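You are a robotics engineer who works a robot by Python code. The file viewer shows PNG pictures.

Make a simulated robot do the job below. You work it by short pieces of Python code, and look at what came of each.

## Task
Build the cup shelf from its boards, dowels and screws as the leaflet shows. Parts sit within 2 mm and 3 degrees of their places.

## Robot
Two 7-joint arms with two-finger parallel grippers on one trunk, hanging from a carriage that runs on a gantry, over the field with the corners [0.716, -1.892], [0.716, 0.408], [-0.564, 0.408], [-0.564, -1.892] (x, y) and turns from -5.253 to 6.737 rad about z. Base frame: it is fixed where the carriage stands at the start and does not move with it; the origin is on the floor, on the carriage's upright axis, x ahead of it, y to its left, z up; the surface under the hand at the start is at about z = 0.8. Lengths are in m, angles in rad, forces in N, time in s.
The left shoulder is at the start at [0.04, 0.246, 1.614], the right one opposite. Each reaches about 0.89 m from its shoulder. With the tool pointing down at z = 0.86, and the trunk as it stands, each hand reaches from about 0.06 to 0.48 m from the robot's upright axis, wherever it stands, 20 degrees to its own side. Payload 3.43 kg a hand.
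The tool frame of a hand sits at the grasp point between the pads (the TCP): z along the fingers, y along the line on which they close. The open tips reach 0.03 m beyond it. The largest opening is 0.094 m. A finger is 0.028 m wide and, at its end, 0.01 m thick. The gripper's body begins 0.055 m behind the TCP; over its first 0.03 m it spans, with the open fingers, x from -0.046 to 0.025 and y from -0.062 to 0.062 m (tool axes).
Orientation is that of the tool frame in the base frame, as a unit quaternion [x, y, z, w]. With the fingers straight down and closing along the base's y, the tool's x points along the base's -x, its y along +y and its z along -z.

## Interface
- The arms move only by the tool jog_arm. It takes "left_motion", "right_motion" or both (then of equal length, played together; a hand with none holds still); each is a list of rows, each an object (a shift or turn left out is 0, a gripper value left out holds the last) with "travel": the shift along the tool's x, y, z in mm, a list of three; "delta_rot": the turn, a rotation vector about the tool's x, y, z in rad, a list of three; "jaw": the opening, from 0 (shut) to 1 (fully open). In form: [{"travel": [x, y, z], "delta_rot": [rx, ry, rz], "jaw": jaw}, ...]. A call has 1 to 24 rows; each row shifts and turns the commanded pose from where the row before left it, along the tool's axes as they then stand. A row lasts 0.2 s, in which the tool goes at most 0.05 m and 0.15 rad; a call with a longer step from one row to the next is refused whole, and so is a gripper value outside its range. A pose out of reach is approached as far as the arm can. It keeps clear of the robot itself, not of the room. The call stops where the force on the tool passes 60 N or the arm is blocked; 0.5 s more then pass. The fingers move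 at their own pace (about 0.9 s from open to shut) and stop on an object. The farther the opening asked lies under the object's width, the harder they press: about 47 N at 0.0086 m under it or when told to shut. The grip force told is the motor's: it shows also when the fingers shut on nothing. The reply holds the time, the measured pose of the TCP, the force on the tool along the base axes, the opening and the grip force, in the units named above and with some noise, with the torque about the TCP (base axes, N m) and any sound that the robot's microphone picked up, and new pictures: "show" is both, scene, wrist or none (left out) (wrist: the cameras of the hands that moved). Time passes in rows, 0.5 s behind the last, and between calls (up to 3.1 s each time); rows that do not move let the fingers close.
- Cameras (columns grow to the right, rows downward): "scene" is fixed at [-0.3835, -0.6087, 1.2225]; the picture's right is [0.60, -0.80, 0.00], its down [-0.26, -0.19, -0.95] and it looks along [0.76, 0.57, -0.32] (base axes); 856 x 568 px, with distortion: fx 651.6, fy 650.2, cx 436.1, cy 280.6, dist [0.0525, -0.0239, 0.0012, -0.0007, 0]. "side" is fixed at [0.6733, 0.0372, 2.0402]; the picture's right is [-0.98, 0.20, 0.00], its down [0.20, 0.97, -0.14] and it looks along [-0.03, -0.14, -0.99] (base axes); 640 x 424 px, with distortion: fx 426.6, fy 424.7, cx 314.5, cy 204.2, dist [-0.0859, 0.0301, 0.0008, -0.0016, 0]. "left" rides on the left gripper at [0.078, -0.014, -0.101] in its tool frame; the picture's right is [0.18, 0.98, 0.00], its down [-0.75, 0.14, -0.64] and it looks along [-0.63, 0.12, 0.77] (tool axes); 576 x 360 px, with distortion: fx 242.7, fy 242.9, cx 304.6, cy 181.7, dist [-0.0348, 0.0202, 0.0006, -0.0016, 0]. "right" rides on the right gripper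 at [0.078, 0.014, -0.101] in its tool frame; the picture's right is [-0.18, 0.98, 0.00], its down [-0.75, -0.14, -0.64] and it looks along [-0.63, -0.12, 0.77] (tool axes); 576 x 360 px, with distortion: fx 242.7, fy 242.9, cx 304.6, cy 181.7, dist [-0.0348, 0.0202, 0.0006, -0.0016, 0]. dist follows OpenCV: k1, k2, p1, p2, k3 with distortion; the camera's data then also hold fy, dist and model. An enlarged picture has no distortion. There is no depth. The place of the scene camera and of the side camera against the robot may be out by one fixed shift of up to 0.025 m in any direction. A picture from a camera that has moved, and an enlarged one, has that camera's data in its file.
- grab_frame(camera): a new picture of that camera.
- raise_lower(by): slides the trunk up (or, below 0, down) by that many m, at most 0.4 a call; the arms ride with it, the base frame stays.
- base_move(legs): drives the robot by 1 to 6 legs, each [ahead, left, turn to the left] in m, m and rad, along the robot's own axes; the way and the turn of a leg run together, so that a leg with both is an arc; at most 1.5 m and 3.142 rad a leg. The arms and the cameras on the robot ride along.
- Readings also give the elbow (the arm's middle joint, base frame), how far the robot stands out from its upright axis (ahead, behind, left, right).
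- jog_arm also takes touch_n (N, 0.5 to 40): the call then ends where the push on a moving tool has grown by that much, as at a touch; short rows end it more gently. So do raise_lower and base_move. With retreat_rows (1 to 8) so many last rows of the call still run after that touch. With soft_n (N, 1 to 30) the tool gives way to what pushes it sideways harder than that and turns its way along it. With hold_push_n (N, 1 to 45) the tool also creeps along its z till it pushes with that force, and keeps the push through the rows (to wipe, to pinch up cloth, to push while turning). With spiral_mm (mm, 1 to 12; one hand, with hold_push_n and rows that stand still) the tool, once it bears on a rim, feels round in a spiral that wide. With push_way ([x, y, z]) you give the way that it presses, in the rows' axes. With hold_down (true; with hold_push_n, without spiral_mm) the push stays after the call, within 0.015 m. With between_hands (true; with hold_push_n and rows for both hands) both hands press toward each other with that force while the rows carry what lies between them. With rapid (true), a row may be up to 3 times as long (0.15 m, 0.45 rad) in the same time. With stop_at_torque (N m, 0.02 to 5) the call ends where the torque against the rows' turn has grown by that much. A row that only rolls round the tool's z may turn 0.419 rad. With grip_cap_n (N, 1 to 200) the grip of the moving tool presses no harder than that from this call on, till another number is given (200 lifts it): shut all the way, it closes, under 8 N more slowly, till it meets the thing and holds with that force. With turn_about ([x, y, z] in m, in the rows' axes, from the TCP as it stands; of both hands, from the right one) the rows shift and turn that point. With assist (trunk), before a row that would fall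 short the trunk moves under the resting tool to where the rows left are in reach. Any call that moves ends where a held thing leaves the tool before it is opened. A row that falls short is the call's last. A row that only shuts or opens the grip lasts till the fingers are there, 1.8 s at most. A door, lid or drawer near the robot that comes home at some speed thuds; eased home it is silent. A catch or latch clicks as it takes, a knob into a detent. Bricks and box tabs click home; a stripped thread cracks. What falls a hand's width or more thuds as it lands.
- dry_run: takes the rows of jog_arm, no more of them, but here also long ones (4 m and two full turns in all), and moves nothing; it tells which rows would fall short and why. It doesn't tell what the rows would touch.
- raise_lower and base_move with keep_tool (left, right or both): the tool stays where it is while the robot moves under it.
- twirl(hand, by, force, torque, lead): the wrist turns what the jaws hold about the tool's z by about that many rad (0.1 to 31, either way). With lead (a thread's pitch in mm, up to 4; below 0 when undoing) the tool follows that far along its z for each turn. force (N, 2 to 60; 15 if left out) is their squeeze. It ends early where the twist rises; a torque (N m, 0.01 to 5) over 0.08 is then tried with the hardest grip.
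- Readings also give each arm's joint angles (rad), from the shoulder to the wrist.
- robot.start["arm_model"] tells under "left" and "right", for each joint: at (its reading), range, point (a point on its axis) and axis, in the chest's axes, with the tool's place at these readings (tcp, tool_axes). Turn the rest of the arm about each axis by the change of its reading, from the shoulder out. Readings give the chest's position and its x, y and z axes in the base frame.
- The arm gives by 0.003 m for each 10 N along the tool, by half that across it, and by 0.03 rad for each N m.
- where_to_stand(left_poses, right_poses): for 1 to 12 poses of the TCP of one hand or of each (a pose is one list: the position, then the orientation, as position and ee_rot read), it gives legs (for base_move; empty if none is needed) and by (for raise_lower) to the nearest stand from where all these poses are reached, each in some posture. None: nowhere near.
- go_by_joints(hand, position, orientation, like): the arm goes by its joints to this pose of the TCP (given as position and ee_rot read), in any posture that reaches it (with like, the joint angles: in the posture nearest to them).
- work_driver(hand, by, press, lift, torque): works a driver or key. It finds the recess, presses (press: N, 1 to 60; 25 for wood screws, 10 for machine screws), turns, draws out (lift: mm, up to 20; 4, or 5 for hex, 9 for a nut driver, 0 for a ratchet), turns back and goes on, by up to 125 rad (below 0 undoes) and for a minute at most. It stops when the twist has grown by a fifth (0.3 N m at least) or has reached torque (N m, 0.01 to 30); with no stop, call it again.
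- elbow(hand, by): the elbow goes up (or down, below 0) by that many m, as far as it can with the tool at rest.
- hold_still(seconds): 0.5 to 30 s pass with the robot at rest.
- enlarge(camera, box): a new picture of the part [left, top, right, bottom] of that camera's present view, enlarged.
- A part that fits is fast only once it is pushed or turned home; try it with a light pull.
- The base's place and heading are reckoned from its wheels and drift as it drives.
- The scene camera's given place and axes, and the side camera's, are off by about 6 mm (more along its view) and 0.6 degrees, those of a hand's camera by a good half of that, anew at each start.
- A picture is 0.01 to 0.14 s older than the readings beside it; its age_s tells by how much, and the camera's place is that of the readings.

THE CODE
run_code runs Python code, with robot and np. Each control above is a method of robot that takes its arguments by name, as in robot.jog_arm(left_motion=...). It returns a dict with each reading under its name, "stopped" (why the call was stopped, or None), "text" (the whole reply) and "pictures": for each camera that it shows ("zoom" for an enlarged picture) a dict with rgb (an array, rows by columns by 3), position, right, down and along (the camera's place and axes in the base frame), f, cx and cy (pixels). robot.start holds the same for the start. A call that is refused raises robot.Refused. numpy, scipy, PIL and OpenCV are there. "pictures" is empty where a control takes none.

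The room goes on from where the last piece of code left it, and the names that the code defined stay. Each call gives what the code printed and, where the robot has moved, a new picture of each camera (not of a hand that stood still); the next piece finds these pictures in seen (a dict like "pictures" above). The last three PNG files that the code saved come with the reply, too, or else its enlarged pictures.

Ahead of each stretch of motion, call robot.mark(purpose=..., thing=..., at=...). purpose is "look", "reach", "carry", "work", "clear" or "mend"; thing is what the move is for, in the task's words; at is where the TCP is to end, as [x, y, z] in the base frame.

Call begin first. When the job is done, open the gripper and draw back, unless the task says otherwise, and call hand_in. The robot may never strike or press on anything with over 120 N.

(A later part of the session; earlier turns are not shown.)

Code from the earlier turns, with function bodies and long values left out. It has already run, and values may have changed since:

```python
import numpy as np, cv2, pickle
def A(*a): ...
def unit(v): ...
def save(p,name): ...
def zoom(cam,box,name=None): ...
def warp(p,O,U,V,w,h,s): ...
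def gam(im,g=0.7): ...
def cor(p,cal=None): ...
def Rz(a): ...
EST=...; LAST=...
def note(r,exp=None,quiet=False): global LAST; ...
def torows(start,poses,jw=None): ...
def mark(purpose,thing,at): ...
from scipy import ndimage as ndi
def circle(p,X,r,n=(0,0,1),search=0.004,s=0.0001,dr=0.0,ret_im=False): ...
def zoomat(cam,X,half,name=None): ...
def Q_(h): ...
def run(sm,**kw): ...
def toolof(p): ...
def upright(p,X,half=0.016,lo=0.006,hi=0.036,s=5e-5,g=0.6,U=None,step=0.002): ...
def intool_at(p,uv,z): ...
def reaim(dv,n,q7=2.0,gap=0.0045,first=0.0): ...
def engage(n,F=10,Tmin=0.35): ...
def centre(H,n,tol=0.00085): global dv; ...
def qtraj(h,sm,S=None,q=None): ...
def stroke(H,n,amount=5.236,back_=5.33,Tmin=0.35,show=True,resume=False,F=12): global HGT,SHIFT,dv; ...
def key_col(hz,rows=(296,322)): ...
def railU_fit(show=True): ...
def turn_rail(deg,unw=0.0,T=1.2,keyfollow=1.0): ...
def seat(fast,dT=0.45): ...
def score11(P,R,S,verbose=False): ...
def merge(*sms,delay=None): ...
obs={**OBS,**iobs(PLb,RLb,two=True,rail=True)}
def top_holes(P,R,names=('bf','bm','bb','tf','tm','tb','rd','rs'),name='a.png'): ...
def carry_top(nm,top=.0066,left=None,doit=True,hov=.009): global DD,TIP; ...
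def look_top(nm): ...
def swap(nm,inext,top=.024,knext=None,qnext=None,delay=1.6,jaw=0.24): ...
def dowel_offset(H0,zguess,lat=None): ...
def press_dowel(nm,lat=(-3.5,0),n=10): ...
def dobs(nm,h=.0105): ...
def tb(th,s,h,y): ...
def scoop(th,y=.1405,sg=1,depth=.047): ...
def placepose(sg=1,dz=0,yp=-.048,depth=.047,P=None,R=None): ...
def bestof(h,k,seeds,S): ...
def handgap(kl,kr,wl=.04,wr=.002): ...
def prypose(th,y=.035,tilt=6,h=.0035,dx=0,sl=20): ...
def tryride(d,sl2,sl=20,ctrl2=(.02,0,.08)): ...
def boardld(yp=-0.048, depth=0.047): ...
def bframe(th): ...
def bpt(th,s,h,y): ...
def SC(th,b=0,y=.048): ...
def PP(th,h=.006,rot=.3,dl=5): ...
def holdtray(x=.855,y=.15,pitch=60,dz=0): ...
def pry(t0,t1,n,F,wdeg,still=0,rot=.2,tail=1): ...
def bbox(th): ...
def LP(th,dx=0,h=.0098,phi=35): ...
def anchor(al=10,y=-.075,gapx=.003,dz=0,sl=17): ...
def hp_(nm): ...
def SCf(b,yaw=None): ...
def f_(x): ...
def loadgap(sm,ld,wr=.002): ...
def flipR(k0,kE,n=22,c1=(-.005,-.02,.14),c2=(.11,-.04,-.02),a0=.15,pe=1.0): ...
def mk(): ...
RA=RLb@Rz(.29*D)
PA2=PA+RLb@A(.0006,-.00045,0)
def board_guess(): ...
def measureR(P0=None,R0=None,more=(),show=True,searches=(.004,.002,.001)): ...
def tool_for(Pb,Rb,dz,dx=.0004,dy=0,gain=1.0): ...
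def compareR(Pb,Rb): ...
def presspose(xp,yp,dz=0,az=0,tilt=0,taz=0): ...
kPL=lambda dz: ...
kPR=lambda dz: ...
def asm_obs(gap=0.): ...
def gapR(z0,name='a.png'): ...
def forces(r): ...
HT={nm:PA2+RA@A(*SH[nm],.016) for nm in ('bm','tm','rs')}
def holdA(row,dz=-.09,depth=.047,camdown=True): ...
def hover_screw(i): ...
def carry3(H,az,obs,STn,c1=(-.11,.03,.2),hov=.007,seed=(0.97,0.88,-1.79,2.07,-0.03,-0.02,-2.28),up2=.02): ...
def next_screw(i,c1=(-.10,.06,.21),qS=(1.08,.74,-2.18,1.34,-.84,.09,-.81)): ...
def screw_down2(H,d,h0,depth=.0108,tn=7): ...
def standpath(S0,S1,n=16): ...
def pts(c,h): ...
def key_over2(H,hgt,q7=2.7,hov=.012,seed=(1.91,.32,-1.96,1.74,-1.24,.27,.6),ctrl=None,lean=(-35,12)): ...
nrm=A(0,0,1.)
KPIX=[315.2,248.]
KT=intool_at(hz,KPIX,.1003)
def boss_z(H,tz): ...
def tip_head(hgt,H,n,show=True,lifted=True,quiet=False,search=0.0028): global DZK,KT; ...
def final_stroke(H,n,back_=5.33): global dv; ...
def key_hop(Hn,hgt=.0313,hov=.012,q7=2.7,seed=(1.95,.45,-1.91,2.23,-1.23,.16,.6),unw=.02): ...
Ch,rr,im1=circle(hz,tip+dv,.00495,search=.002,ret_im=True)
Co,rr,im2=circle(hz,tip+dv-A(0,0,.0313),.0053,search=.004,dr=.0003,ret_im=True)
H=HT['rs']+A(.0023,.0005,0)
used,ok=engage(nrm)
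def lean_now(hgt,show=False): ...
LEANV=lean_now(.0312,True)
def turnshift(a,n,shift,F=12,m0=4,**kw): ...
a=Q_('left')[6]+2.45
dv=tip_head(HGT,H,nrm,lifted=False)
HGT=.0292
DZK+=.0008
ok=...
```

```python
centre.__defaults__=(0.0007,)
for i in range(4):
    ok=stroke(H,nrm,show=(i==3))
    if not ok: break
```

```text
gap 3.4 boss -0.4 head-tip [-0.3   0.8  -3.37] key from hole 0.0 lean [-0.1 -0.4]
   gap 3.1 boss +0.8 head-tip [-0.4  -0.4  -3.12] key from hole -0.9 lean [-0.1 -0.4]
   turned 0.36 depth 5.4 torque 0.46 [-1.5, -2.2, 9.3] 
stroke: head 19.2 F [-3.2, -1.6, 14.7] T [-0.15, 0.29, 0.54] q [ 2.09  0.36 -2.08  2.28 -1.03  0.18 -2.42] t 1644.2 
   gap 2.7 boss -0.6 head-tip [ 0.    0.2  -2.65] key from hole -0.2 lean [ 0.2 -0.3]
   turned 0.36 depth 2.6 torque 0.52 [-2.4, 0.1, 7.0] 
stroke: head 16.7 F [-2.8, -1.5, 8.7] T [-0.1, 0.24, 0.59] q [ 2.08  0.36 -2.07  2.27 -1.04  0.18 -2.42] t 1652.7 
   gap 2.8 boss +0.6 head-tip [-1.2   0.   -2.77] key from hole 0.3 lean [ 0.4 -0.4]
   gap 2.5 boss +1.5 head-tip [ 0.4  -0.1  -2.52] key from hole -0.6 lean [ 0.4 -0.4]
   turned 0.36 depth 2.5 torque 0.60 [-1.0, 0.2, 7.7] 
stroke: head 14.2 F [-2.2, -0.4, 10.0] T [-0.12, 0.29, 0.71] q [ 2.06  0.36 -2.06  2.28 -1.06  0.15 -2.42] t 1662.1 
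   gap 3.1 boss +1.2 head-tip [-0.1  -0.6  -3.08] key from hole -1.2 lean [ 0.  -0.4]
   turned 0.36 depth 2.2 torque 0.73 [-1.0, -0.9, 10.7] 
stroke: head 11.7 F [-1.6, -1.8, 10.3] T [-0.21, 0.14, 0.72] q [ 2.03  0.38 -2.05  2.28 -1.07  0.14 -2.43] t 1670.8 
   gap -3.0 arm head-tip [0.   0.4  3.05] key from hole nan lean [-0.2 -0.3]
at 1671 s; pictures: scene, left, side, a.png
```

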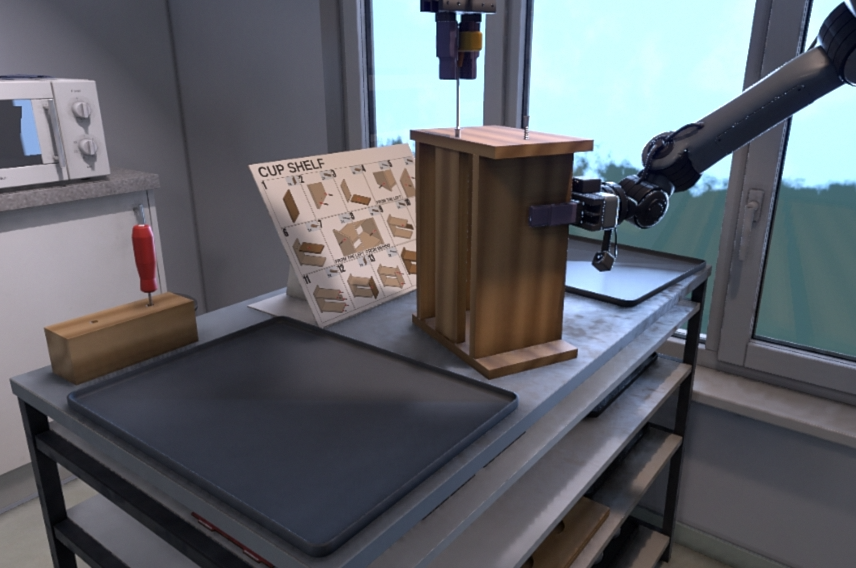

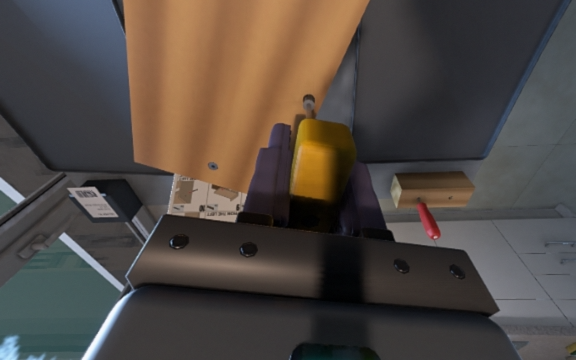

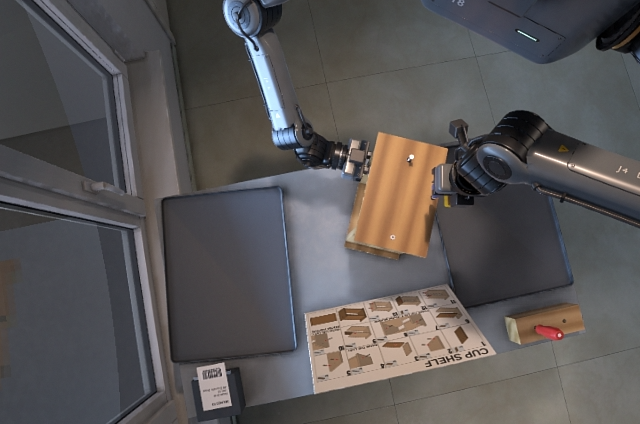

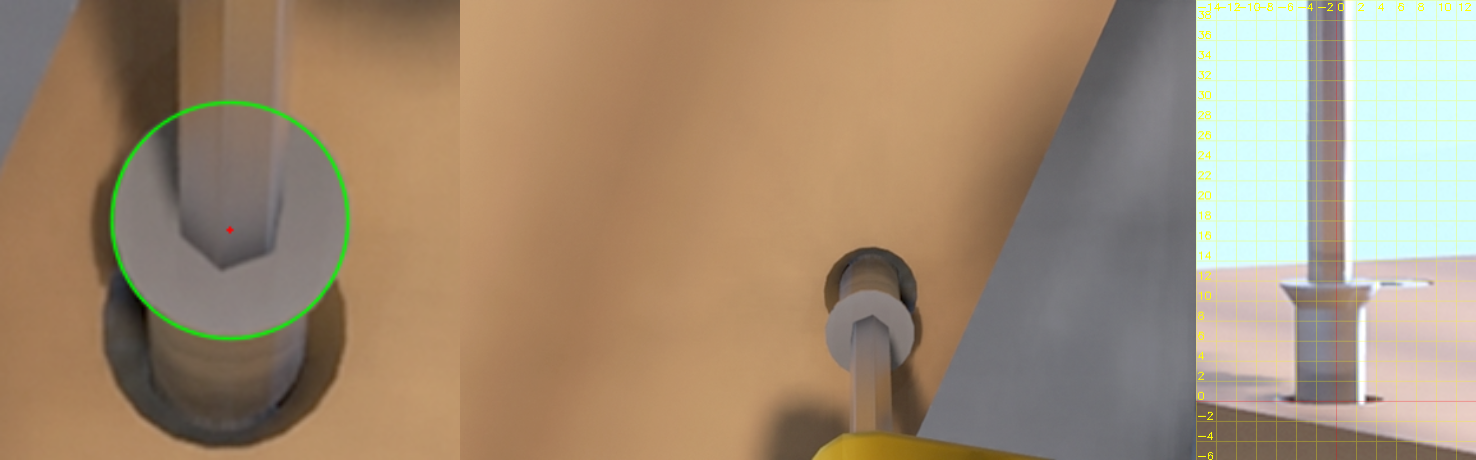

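```python
HGT=.0116
ok=stroke(H,nrm); lean_now(HGT)
X=PA2+RA@A(-.076,.01,0); cz=zoomat('scene',X,0.05); save(cz['rgb'],'b.png')
```

```text
gap 3.0 boss +0.4 head-tip [ 0.7  -0.8  -3.02] key from hole -1.3 lean [ 0.  -0.6]
   gap 3.3 boss +0.3 head-tip [-0.2   0.3  -3.27] key from hole -0.4 lean [ 0.1 -0.5]
   turned 0.36 depth 3.6 torque 0.75 [-3.0, -0.7, 9.3] 
stroke: head 9.1 F [-3.1, 0.7, 9.3] T [0.03, 0.3, 0.87] q [ 2.02  0.37 -2.04  2.27 -1.09  0.13 -2.42] t 1680.4 
   gap -3.4 arm head-tip [0.   0.2  3.43] key from hole nan lean [ 0.3 -0. ]
head - hole [0.1 0. ] assembly axes [0.1 0. ]
at 1680 s; pictures: scene, side, a.png, b.png
```

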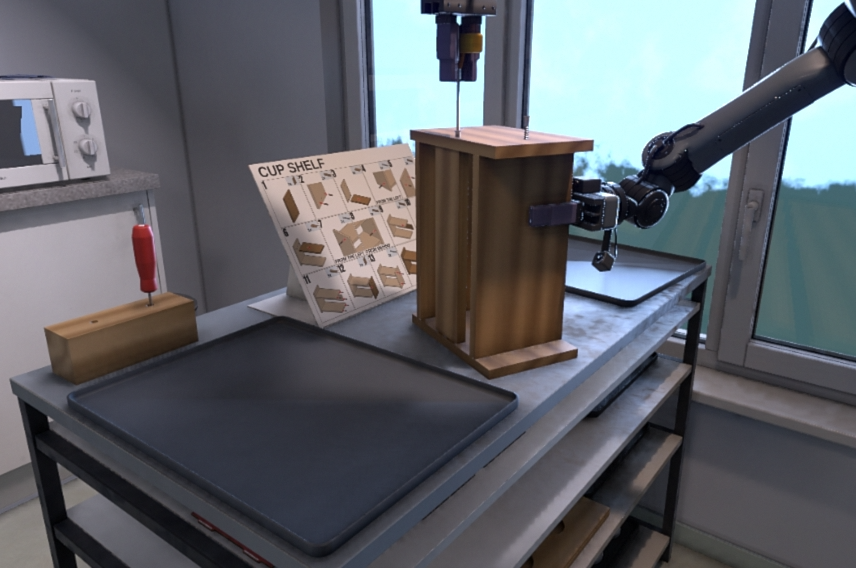

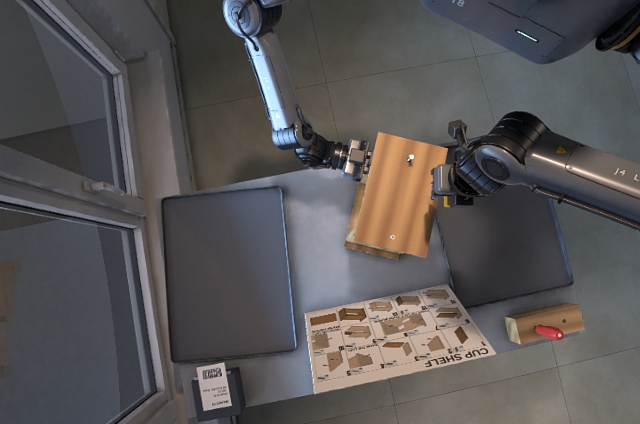

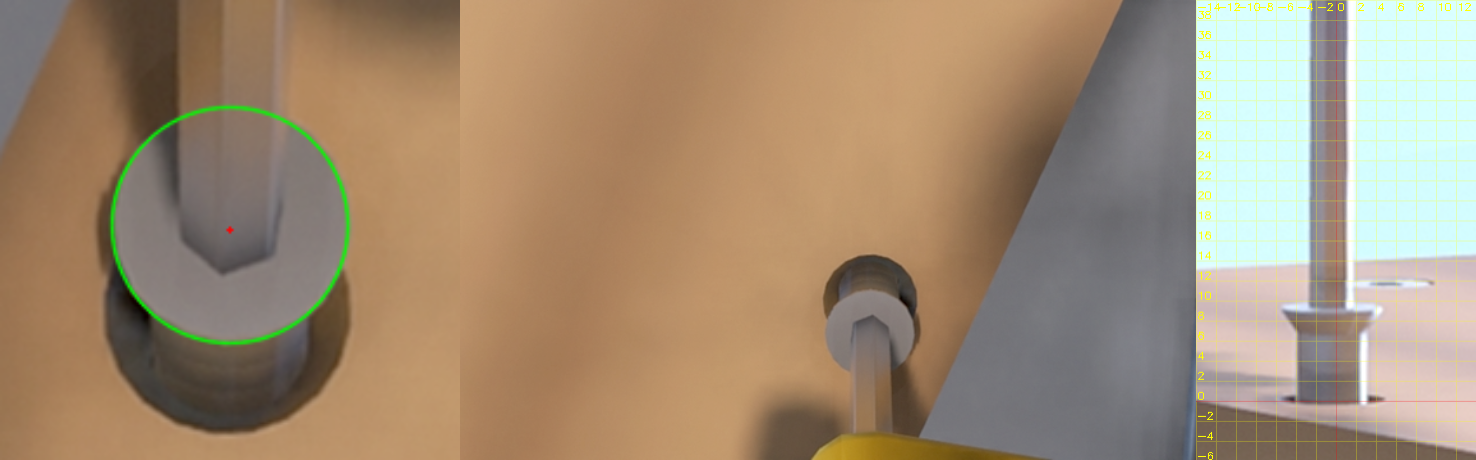

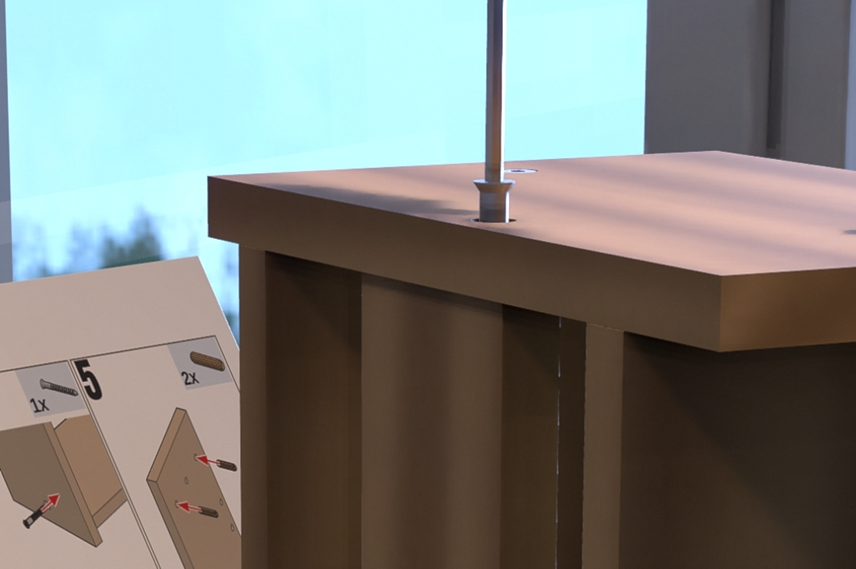

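```python
for i in range(3):
    ok=stroke(H,nrm,show=(i==2))
    if not ok: break
```

```text
gap 3.0 boss +0.6 head-tip [-0.8   0.9  -2.98] key from hole 0.6 lean [ 0.1 -0.3]
   gap 2.6 boss +0.9 head-tip [-0.2   0.4  -2.64] key from hole -0.2 lean [ 0.  -0.3]
   turned 0.36 depth 3.7 torque 0.84 [-1.1, -0.6, 9.8] 
stroke: head 6.6 F [-0.4, -0.4, 11.2] T [-0.11, 0.04, 0.94] q [ 2.06  0.36 -2.1   2.28 -1.02  0.13 -2.41] t 1689.8 
   gap 2.9 boss -1.2 head-tip [ 0.5 -0.3 -2.9] key from hole -0.6 lean [0.3 0. ]
   turned 0.36 depth 4.1 torque 0.92 [0.0, -1.5, 9.7] 
stroke: head 4.1 F [-1.1, -1.8, 8.2] T [-0.06, 0.08, 0.97] q [ 2.05  0.36 -2.1   2.27 -1.02  0.14 -2.41] t 1698.2 
   gap 3.1 boss -0.4 head-tip [ 1.2  -1.   -3.11] key from hole -1.3 lean [ 0.3 -0.1]
   gap 3.5 boss +0.1 head-tip [-0.2  -0.2  -3.51] key from hole 0.0 lean [ 0.2 -0. ]
   turned 0.36 depth 4.0 torque 1.01 [-1.8, -1.1, 9.6] 
stroke: head 1.6 F [-2.2, -1.0, 9.6] T [-0.06, 0.19, 1.07] q [ 2.05  0.34 -2.1   2.26 -1.02  0.14 -2.4 ] t 1707.5 
   gap -4.5 arm head-tip [ 0.1  -0.2   4.48] key from hole nan lean [0.3 0.3]
at 1707 s; pictures: scene, left, side, a.png
```

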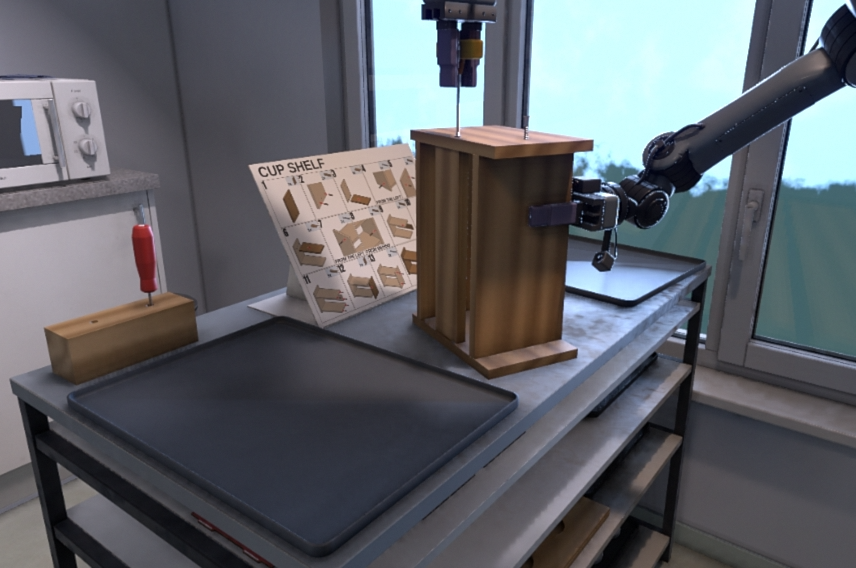

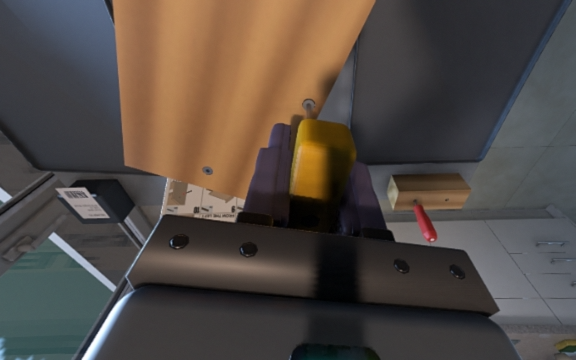

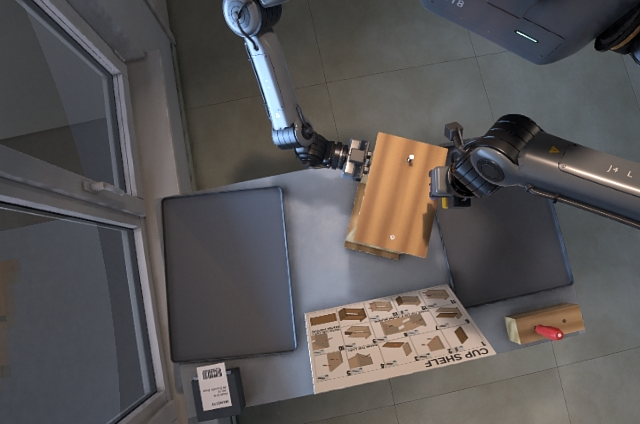

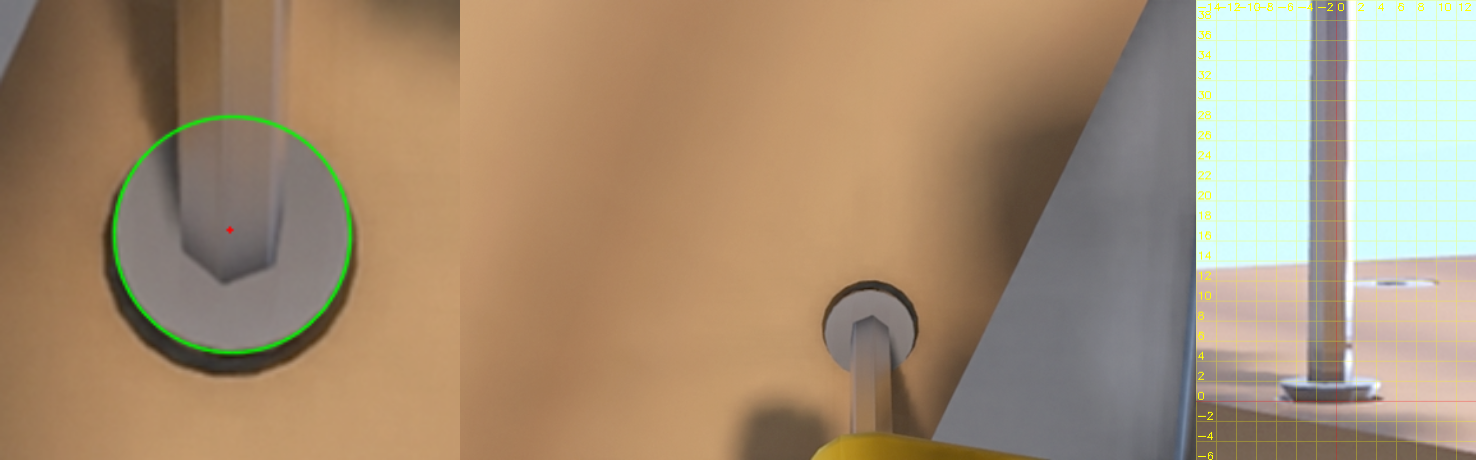

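```python
HGT=.00172
r=final_stroke(H,nrm)
dv=tip_head(0.,H,nrm,lifted=False)
```

```text
gap 3.6 boss +0.6 head-tip [ 0.1   0.7  -3.56] key from hole 0.2 lean [ 0.  -0.3]
   gap 3.2 boss +0.4 head-tip [ 0.   -0.6  -3.25] key from hole -0.6 lean [-0.  -0.3]
   turned 0.36 depth 3.8 torque 1.12 [-1.4, -0.5, 11.2] 
L [ 0.3877 -0.0695  1.2244] F [0.6, 0.7, -0.2] T [0.01, -0.05, 0.1] w 0.0261 47.2 q [ 1.98  0.39 -2.03  2.26 -1.1   0.11 -0.86] 
R [ 0.4489 -0.1753  1.0238] F [-1.2, -0.6, -0.2] T [-0.14, -0.17, -0.2] w 0.0202 47.3 q [ 0.51  0.66 -1.4   1.42 -0.55  0.91  0.21] 
t 1717.8 stand [ 0.242 -0.384  0.88   1.498] stopped: stopped in row 20 (left hand): the torque grew by the amount asked; the commanded pose is now the measured one ["left joints allow a turn about the tool's z of: [2.094, -3.84]", 'stops so far: 2', 'stopped in row 20 (left hand): the torque grew by the amount asked; the commanded pose is now the measured one']
turned 3.668023857252203 needed 3.6023595761162963
   gap -3.3 arm head-tip [-0.6   0.3   3.33] key from hole nan lean [-0.2 -0.1]
at 1718 s; pictures: scene, left, side, a.png
```

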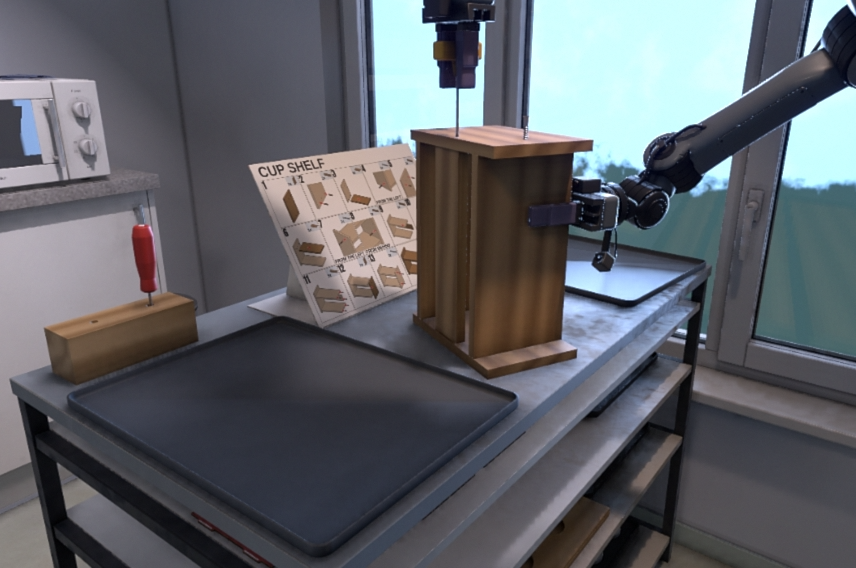

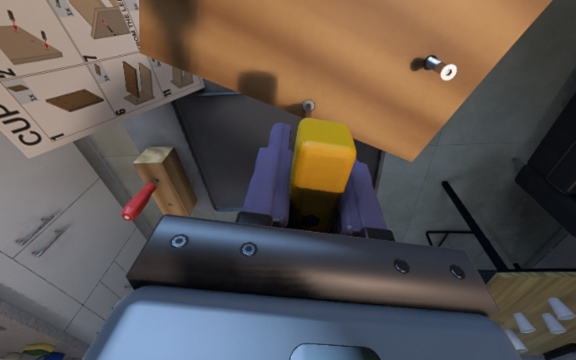

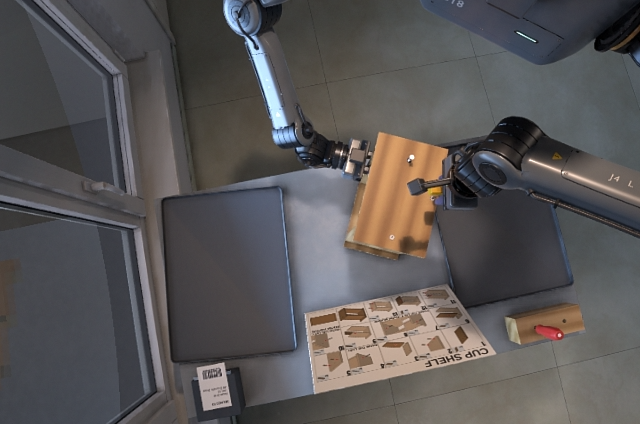

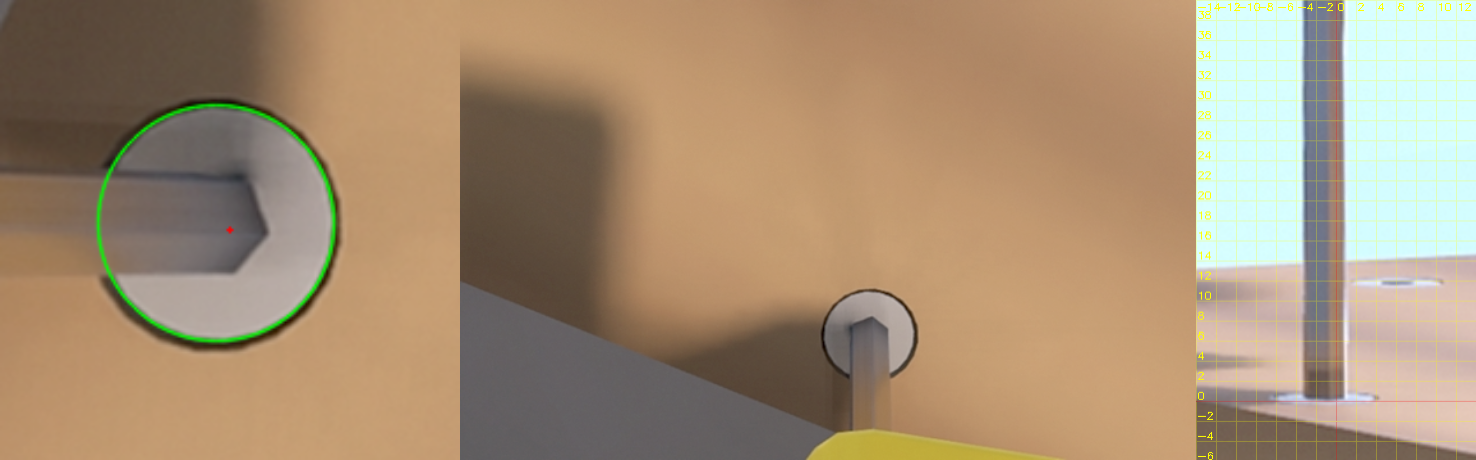

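```python
obs.pop('scr_rs',None)
z=zoomat('side',HT['tm']+A(0,0,.02),0.035); Cs,rr,im3=circle(z,HT['tm']+A(-.001,0,.0313),0.0049,search=0.004,ret_im=True); Cs0,rr,im4=circle(z,HT['tm']+A(-.001,0,0),0.0053,search=0.004,dr=.0003,ret_im=True); print('lean',(Cs-Cs0)*1e3,rr,'hole moved',(Cs0-HT['tm'])*1e3)
save(np.hstack([cv2.resize(i,(360,360)) for i in (im3,im4)]),'a.png')
Hn=A(Cs[0],Cs[1],HT['tm'][2])+A(.0008,0,0)
sm,kh=key_hop(Hn,seed=(1.93,.16,-1.83,2.17,-1.2,.18,.6),hov=.011); M,Q,E=qtraj('left',sm); print(np.round(M,2)); print(np.round(E[-1],3))
print(robot.dry_run(left_motion=torows(EST['left'],sm['left'][0]))['text'][:300])
```

```text
lean [ 1.8  0.7 31.3] 0.005400000000000001 hole moved [-0.9  0.2  0. ]
14 roll -3.24 margin 0.22 [ 1.96  0.15 -1.76  2.24 -1.23  0.23  2.67] {'shelfT': (0.058, 10), 'railI': (0.027, 0), 'sideR': (0.011, 0), 'scr_tm': (0.01, 10)} (0.169, 0)
[0.25 0.25 0.24 0.23 0.23 0.23 0.23 0.23 0.22 0.22 0.22 0.22 0.22 0.23]
[0.263 0.061 1.622]
every row is in reach
at 1718 s; pictures: scene, side, a.png
```

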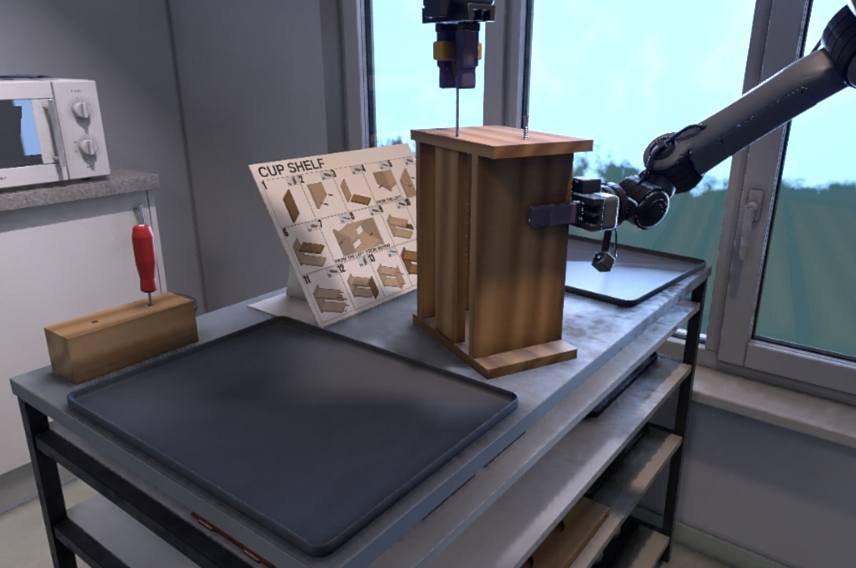

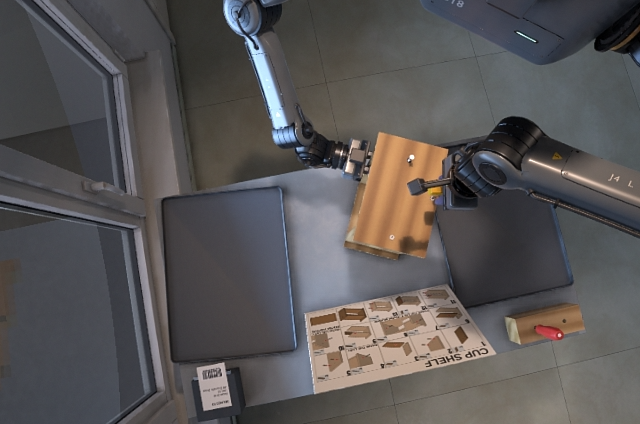

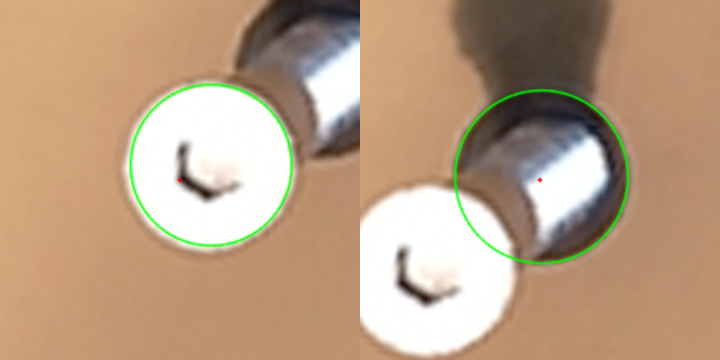

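```python
ps=sm['left'][0][:-1]; k=ps[-1]; ps2=ps+[(k[0]-A(0,0,.014),k[1]@Rz(a)) for a in np.linspace(.52,5.2,10)]
t=robot.dry_run(left_motion=torows(EST['left'],ps2))['text']; print(t[:500])
if 'every row' in t:
    H=HT['tm']+A(-.0009,.0002,0); mark('carry','hex key',kh[0]); r=run(sm,check=False)
    HGT=.0313; SHIFT=np.zeros(3)
    dv=tip_head(HGT,H,nrm,search=.005)
    cN=zoomat('scene',H+A(0,0,.025),0.05); im,U=upright(cN,H,half=.02,hi=.06,lo=.004,s=1e-4); save(im,'b.png')
```

```text
every row is in reach
L [ 0.4239 -0.1632  1.2739] F [-0.2, 0.7, -0.7] T [0.0, -0.01, -0.02] w 0.026 47.2 q [ 1.99  0.15 -1.78  2.24 -1.2   0.24  2.67]  off [1.1 0.1 1.8] mm [-2.  2. -3.] mrad
R [ 0.4512 -0.1772  1.0227] F [0.4, -0.4, 0.1] T [0.45, 1.02, 0.25] w 0.0202 46.7 q [ 0.51  0.66 -1.4   1.42 -0.55  0.92  0.21]  off [ 2.3 -1.9 -1.1] mm [ 4. 11. -4.] mrad
t 1721.0 stand [ 0.244 -0.384  0.88   1.497] stopped: None ["left joints allow a turn about the tool's z of: [5.76, -0.349]", 'stops so far: 2']
   gap 13.8 boss +1.3 head-tip [ -2.1   -0.2  -13.84] key from hole -3.6 lean [-0.2  0. ]
at 1721 s; pictures: scene, left, side, a.png, b.png
```

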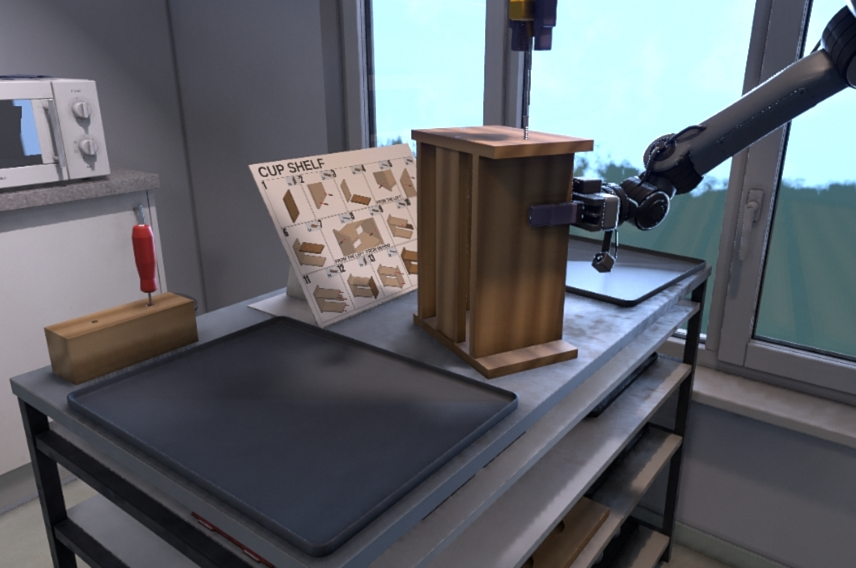

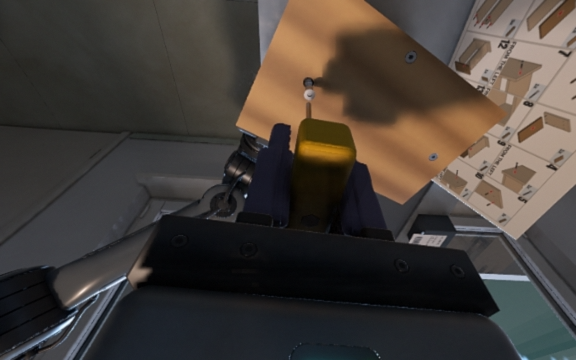

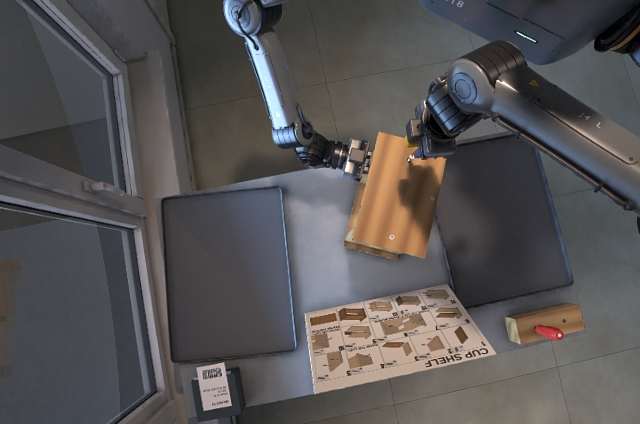

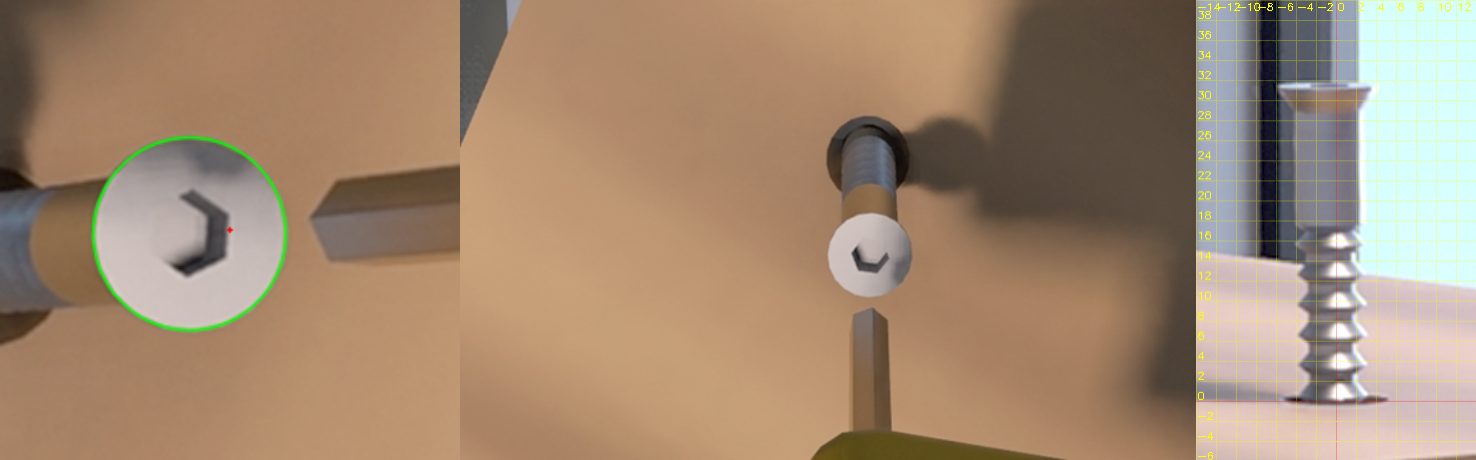

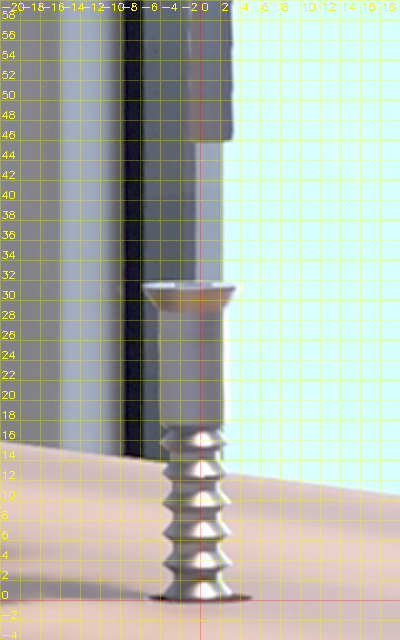

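```python
hz=zoom('left',[255,62,351,122]); print(key_col(hz),KPIX,KT,DZK)
save(cv2.resize(gam(hz['rgb'])[200:310,260:380],None,fx=7,fy=7,interpolation=cv2.INTER_CUBIC),'a.png')
cN=zoomat('scene',H+A(0,0,.09),0.06); im,U=upright(cN,H,half=.02,hi=.145,lo=-.1,s=1e-4); save(im,'b.png')
```

```text
(np.float64(0.36702646130041566), 321.5, 29) [321.02496901394045, 248.0] [0.0006 0.0005 0.1003] 0.001260702684250381
at 1721 s; pictures: a.png, b.png
```

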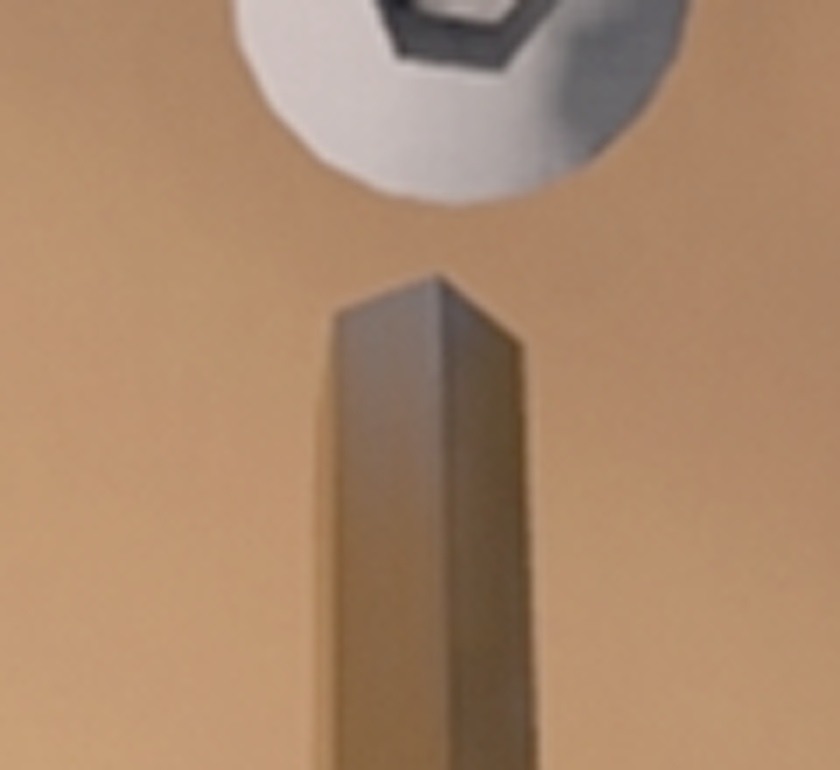

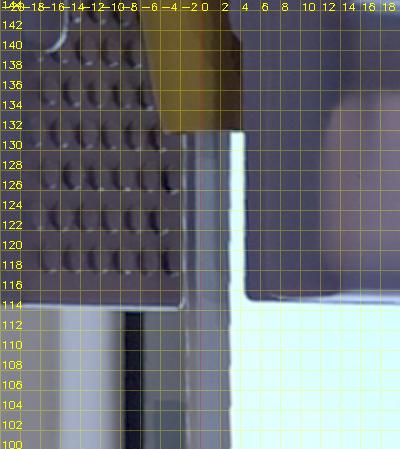

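```python
tip_head1=tip_head
def tip_z(H,tz,hgt):
    cz=zoomat('scene',H+A(0,0,tz),0.03); U=unit(np.cross(H-cz['position'],[0,0,1])); s=5e-5
    z1=tz+.003; z0=max(tz-.003,hgt+.0008)
    if z1-z0<.0015: return None,0
    im=np.log(warp(cor(cz),H+U*(-.001)+A(0,0,z1),U,A(0,0,-1),int(.0026/s),int((z1-z0)/s),s).astype(float)+10).mean((1,2))
    G=ndi.gaussian_filter1d(im,3,order=1); return z1-G.argmax()*s,G.max()
def tip_head(hgt,H,n,show=True,lifted=True,quiet=False,search=0.0028):
    global KT,DZK
    hz=zoom('left',[255,62,351,122]); P,R=toolof(hz)
    if lifted:
        sc,col,w_=key_col(hz)
        if sc>.03 and abs(col-1.4-KPIX[0])<4: KPIX[0]+=.5*(col-1.4-KPIX[0])
        KT=intool_at(hz,KPIX,KT[2])
    tz=(P+R@KT)[2]+DZK-H[2]; how='arm'
    if lifted:
        t2,g=tip_z(H,tz,hgt)
        if g>.008: how='tip %+.1f (%.3f)'%((t2-tz)*1e3,g); tz=t2
    gapz=tz-hgt; X0=P+R@KT-n*gapz
    C,rr,im=circle(hz,X0,.00495 if hgt>.0012 else .0051,n=n,search=search,ret_im=True); dv=C-(P+R@KT)
    if not quiet: print('   gap %.1f'%(gapz*1e3),how,'head-tip',np.round(dv*1e3,2),'lean',np.round(np.degrees(np.cross(n,-R[:,2]))[:2],1))
    if show:
        cz=zoomat('scene',H+A(0,0,.02),0.05); im2,U=upright(cz,H,half=.014,hi=.04,lo=.006,s=1e-4)
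        save(np.hstack([cv2.resize(im,(460,460)),cv2.resize(gam(hz['rgb']),(736,460)),cv2.resize(im2,(280,460))]),'a.png')
    return dv
KPIX=[319.8,253.5]; KT=intool_at(hz,KPIX,.0998); print(KT)
for i in range(2): dv=tip_head(HGT,H,nrm,search=.005); print(dv@U*1e3)
```

```text
[-0.      0.0004  0.0998]
   gap 14.5 tip +1.5 (0.043) head-tip [ -3.1    0.6  -14.51] lean [-0.2  0. ]
-2.043831908519989
   gap 14.5 tip +1.5 (0.043) head-tip [ -3.1    0.6  -14.51] lean [-0.2  0. ]
-2.043831908519989
at 1721 s; pictures: a.png
```

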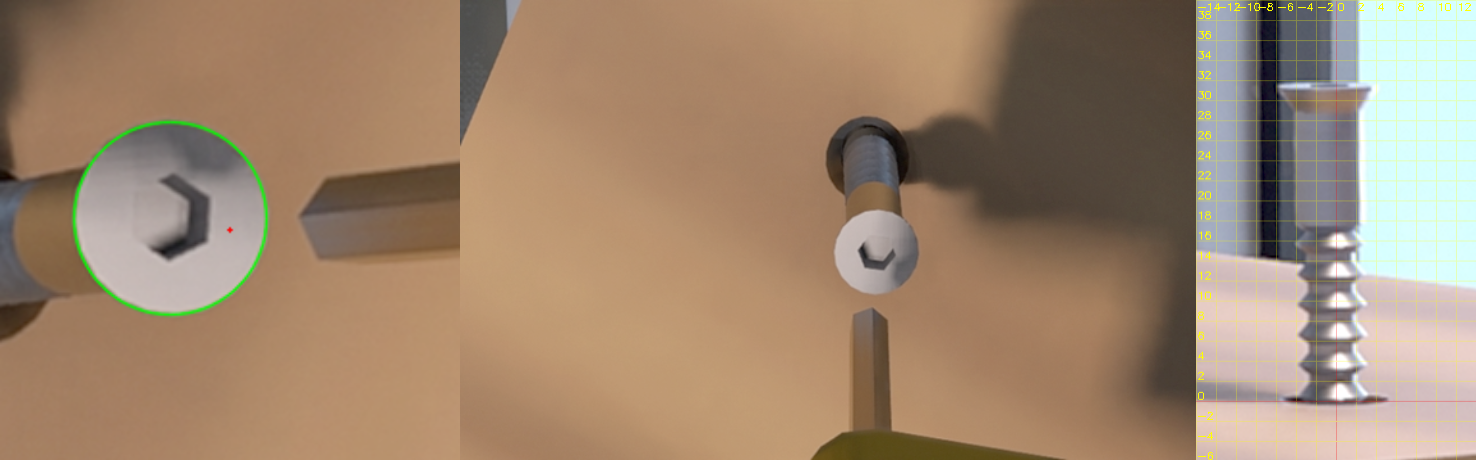

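```python
DZK+=.001
mark('work','screw',EST['left'][0]+dv)
r=reaim(dv,nrm,q7=2.72,gap=.003)
dv=tip_head(HGT,H,nrm); tot=centre(H,nrm)
assert np.linalg.norm(dv[:2])<.001
used,ok=engage(nrm); print(used,ok,Q_('left'))
dv=tip_head(HGT,H,nrm,lifted=False); LEANV=lean_now(.0312,True)
```

```text
gap 2.8 tip -0.0 (0.018) head-tip [ 0.9  -0.4  -2.79] lean [-0.2  0.1]
   gap 2.5 tip -1.3 (0.057) head-tip [ 0.7   0.4  -2.52] lean [-0.1 -0. ]
   gap 2.3 tip -1.0 (0.062) head-tip [ 0.2  -0.4  -2.33] lean [-0.1 -0. ]
   turned 0.36 depth 1.9 torque -0.05 [-0.4, -0.9, 7.8] 
   turned 1.16 depth 4.5 torque 0.16 [-0.3, -0.6, 10.0] 
1.1600000000000001 True [ 1.991  0.143 -1.841  2.246 -1.143  0.201  1.566]
   gap -2.0 arm head-tip [ 0.   -0.3   2.03] lean [-0.5 -0. ]
head - hole [0.8 1.6] assembly axes [0.1 1.8]
at 1727 s; pictures: scene, left, side, a.png, b.png
```

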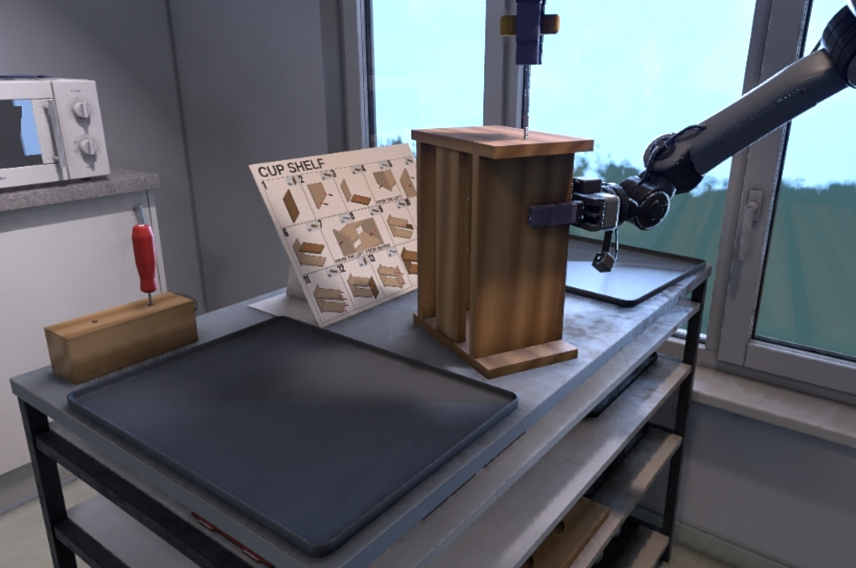

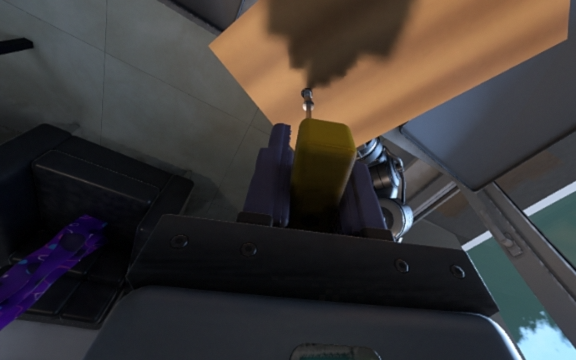

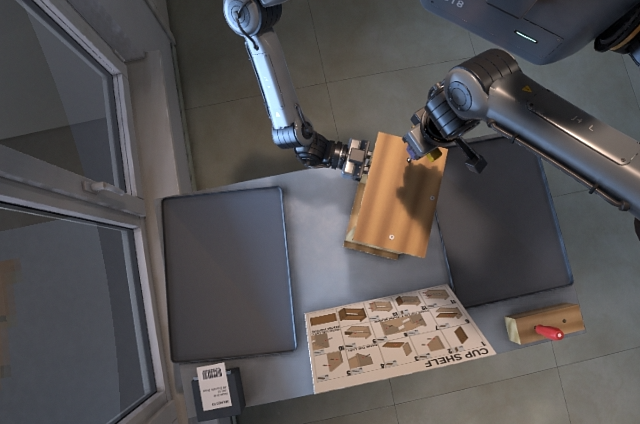

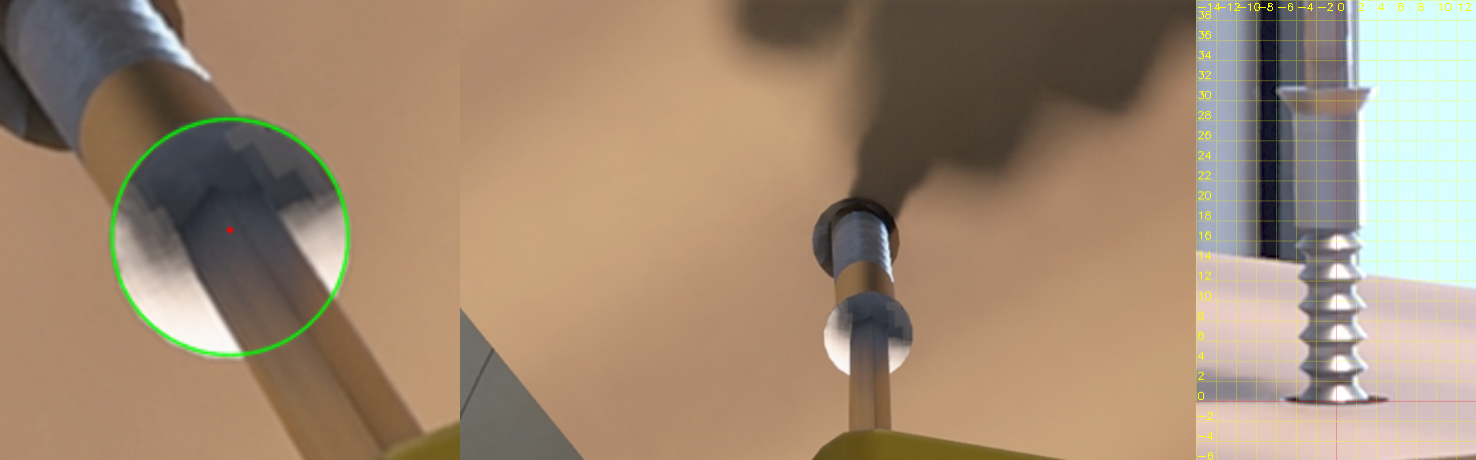

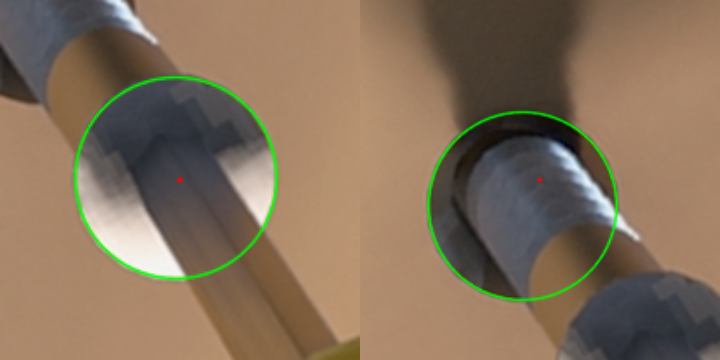

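```python
a=Q_('left')[6]+2.45
r=turnshift(a,11,-LEANV*.9,m0=3,stop_at_torque=0.9)
HGT=.0312-a*.003/(2*np.pi); print(HGT); dv=tip_head(HGT,H,nrm,lifted=False); lean_now(HGT)
```

```text
L [ 0.4208 -0.1625  1.2544] F [-1.8, 0.4, 9.6] T [0.02, 0.15, 0.26] w 0.0255 46.8 q [ 2.18  0.06 -2.    2.26 -0.9   0.26 -2.39] 
R [ 0.4512 -0.1773  1.0226] F [0.0, -1.4, 0.3] T [-0.02, -0.15, 0.49] w 0.0202 47.0 q [ 0.51  0.66 -1.4   1.42 -0.55  0.91  0.21] 
t 1730.2 stand [ 0.244 -0.384  0.88   1.497] stopped: None ["left joints allow a turn about the tool's z of: [0.698, -5.411]", 'stops so far: 2']
0.029282501245628843
   gap -3.3 arm head-tip [ 0.   -0.3   3.28] lean [0.  0.4]
head - hole [ 0.1 -0.3] assembly axes [ 0.2 -0.2]
at 1730 s; pictures: scene, left, side, a.png
```

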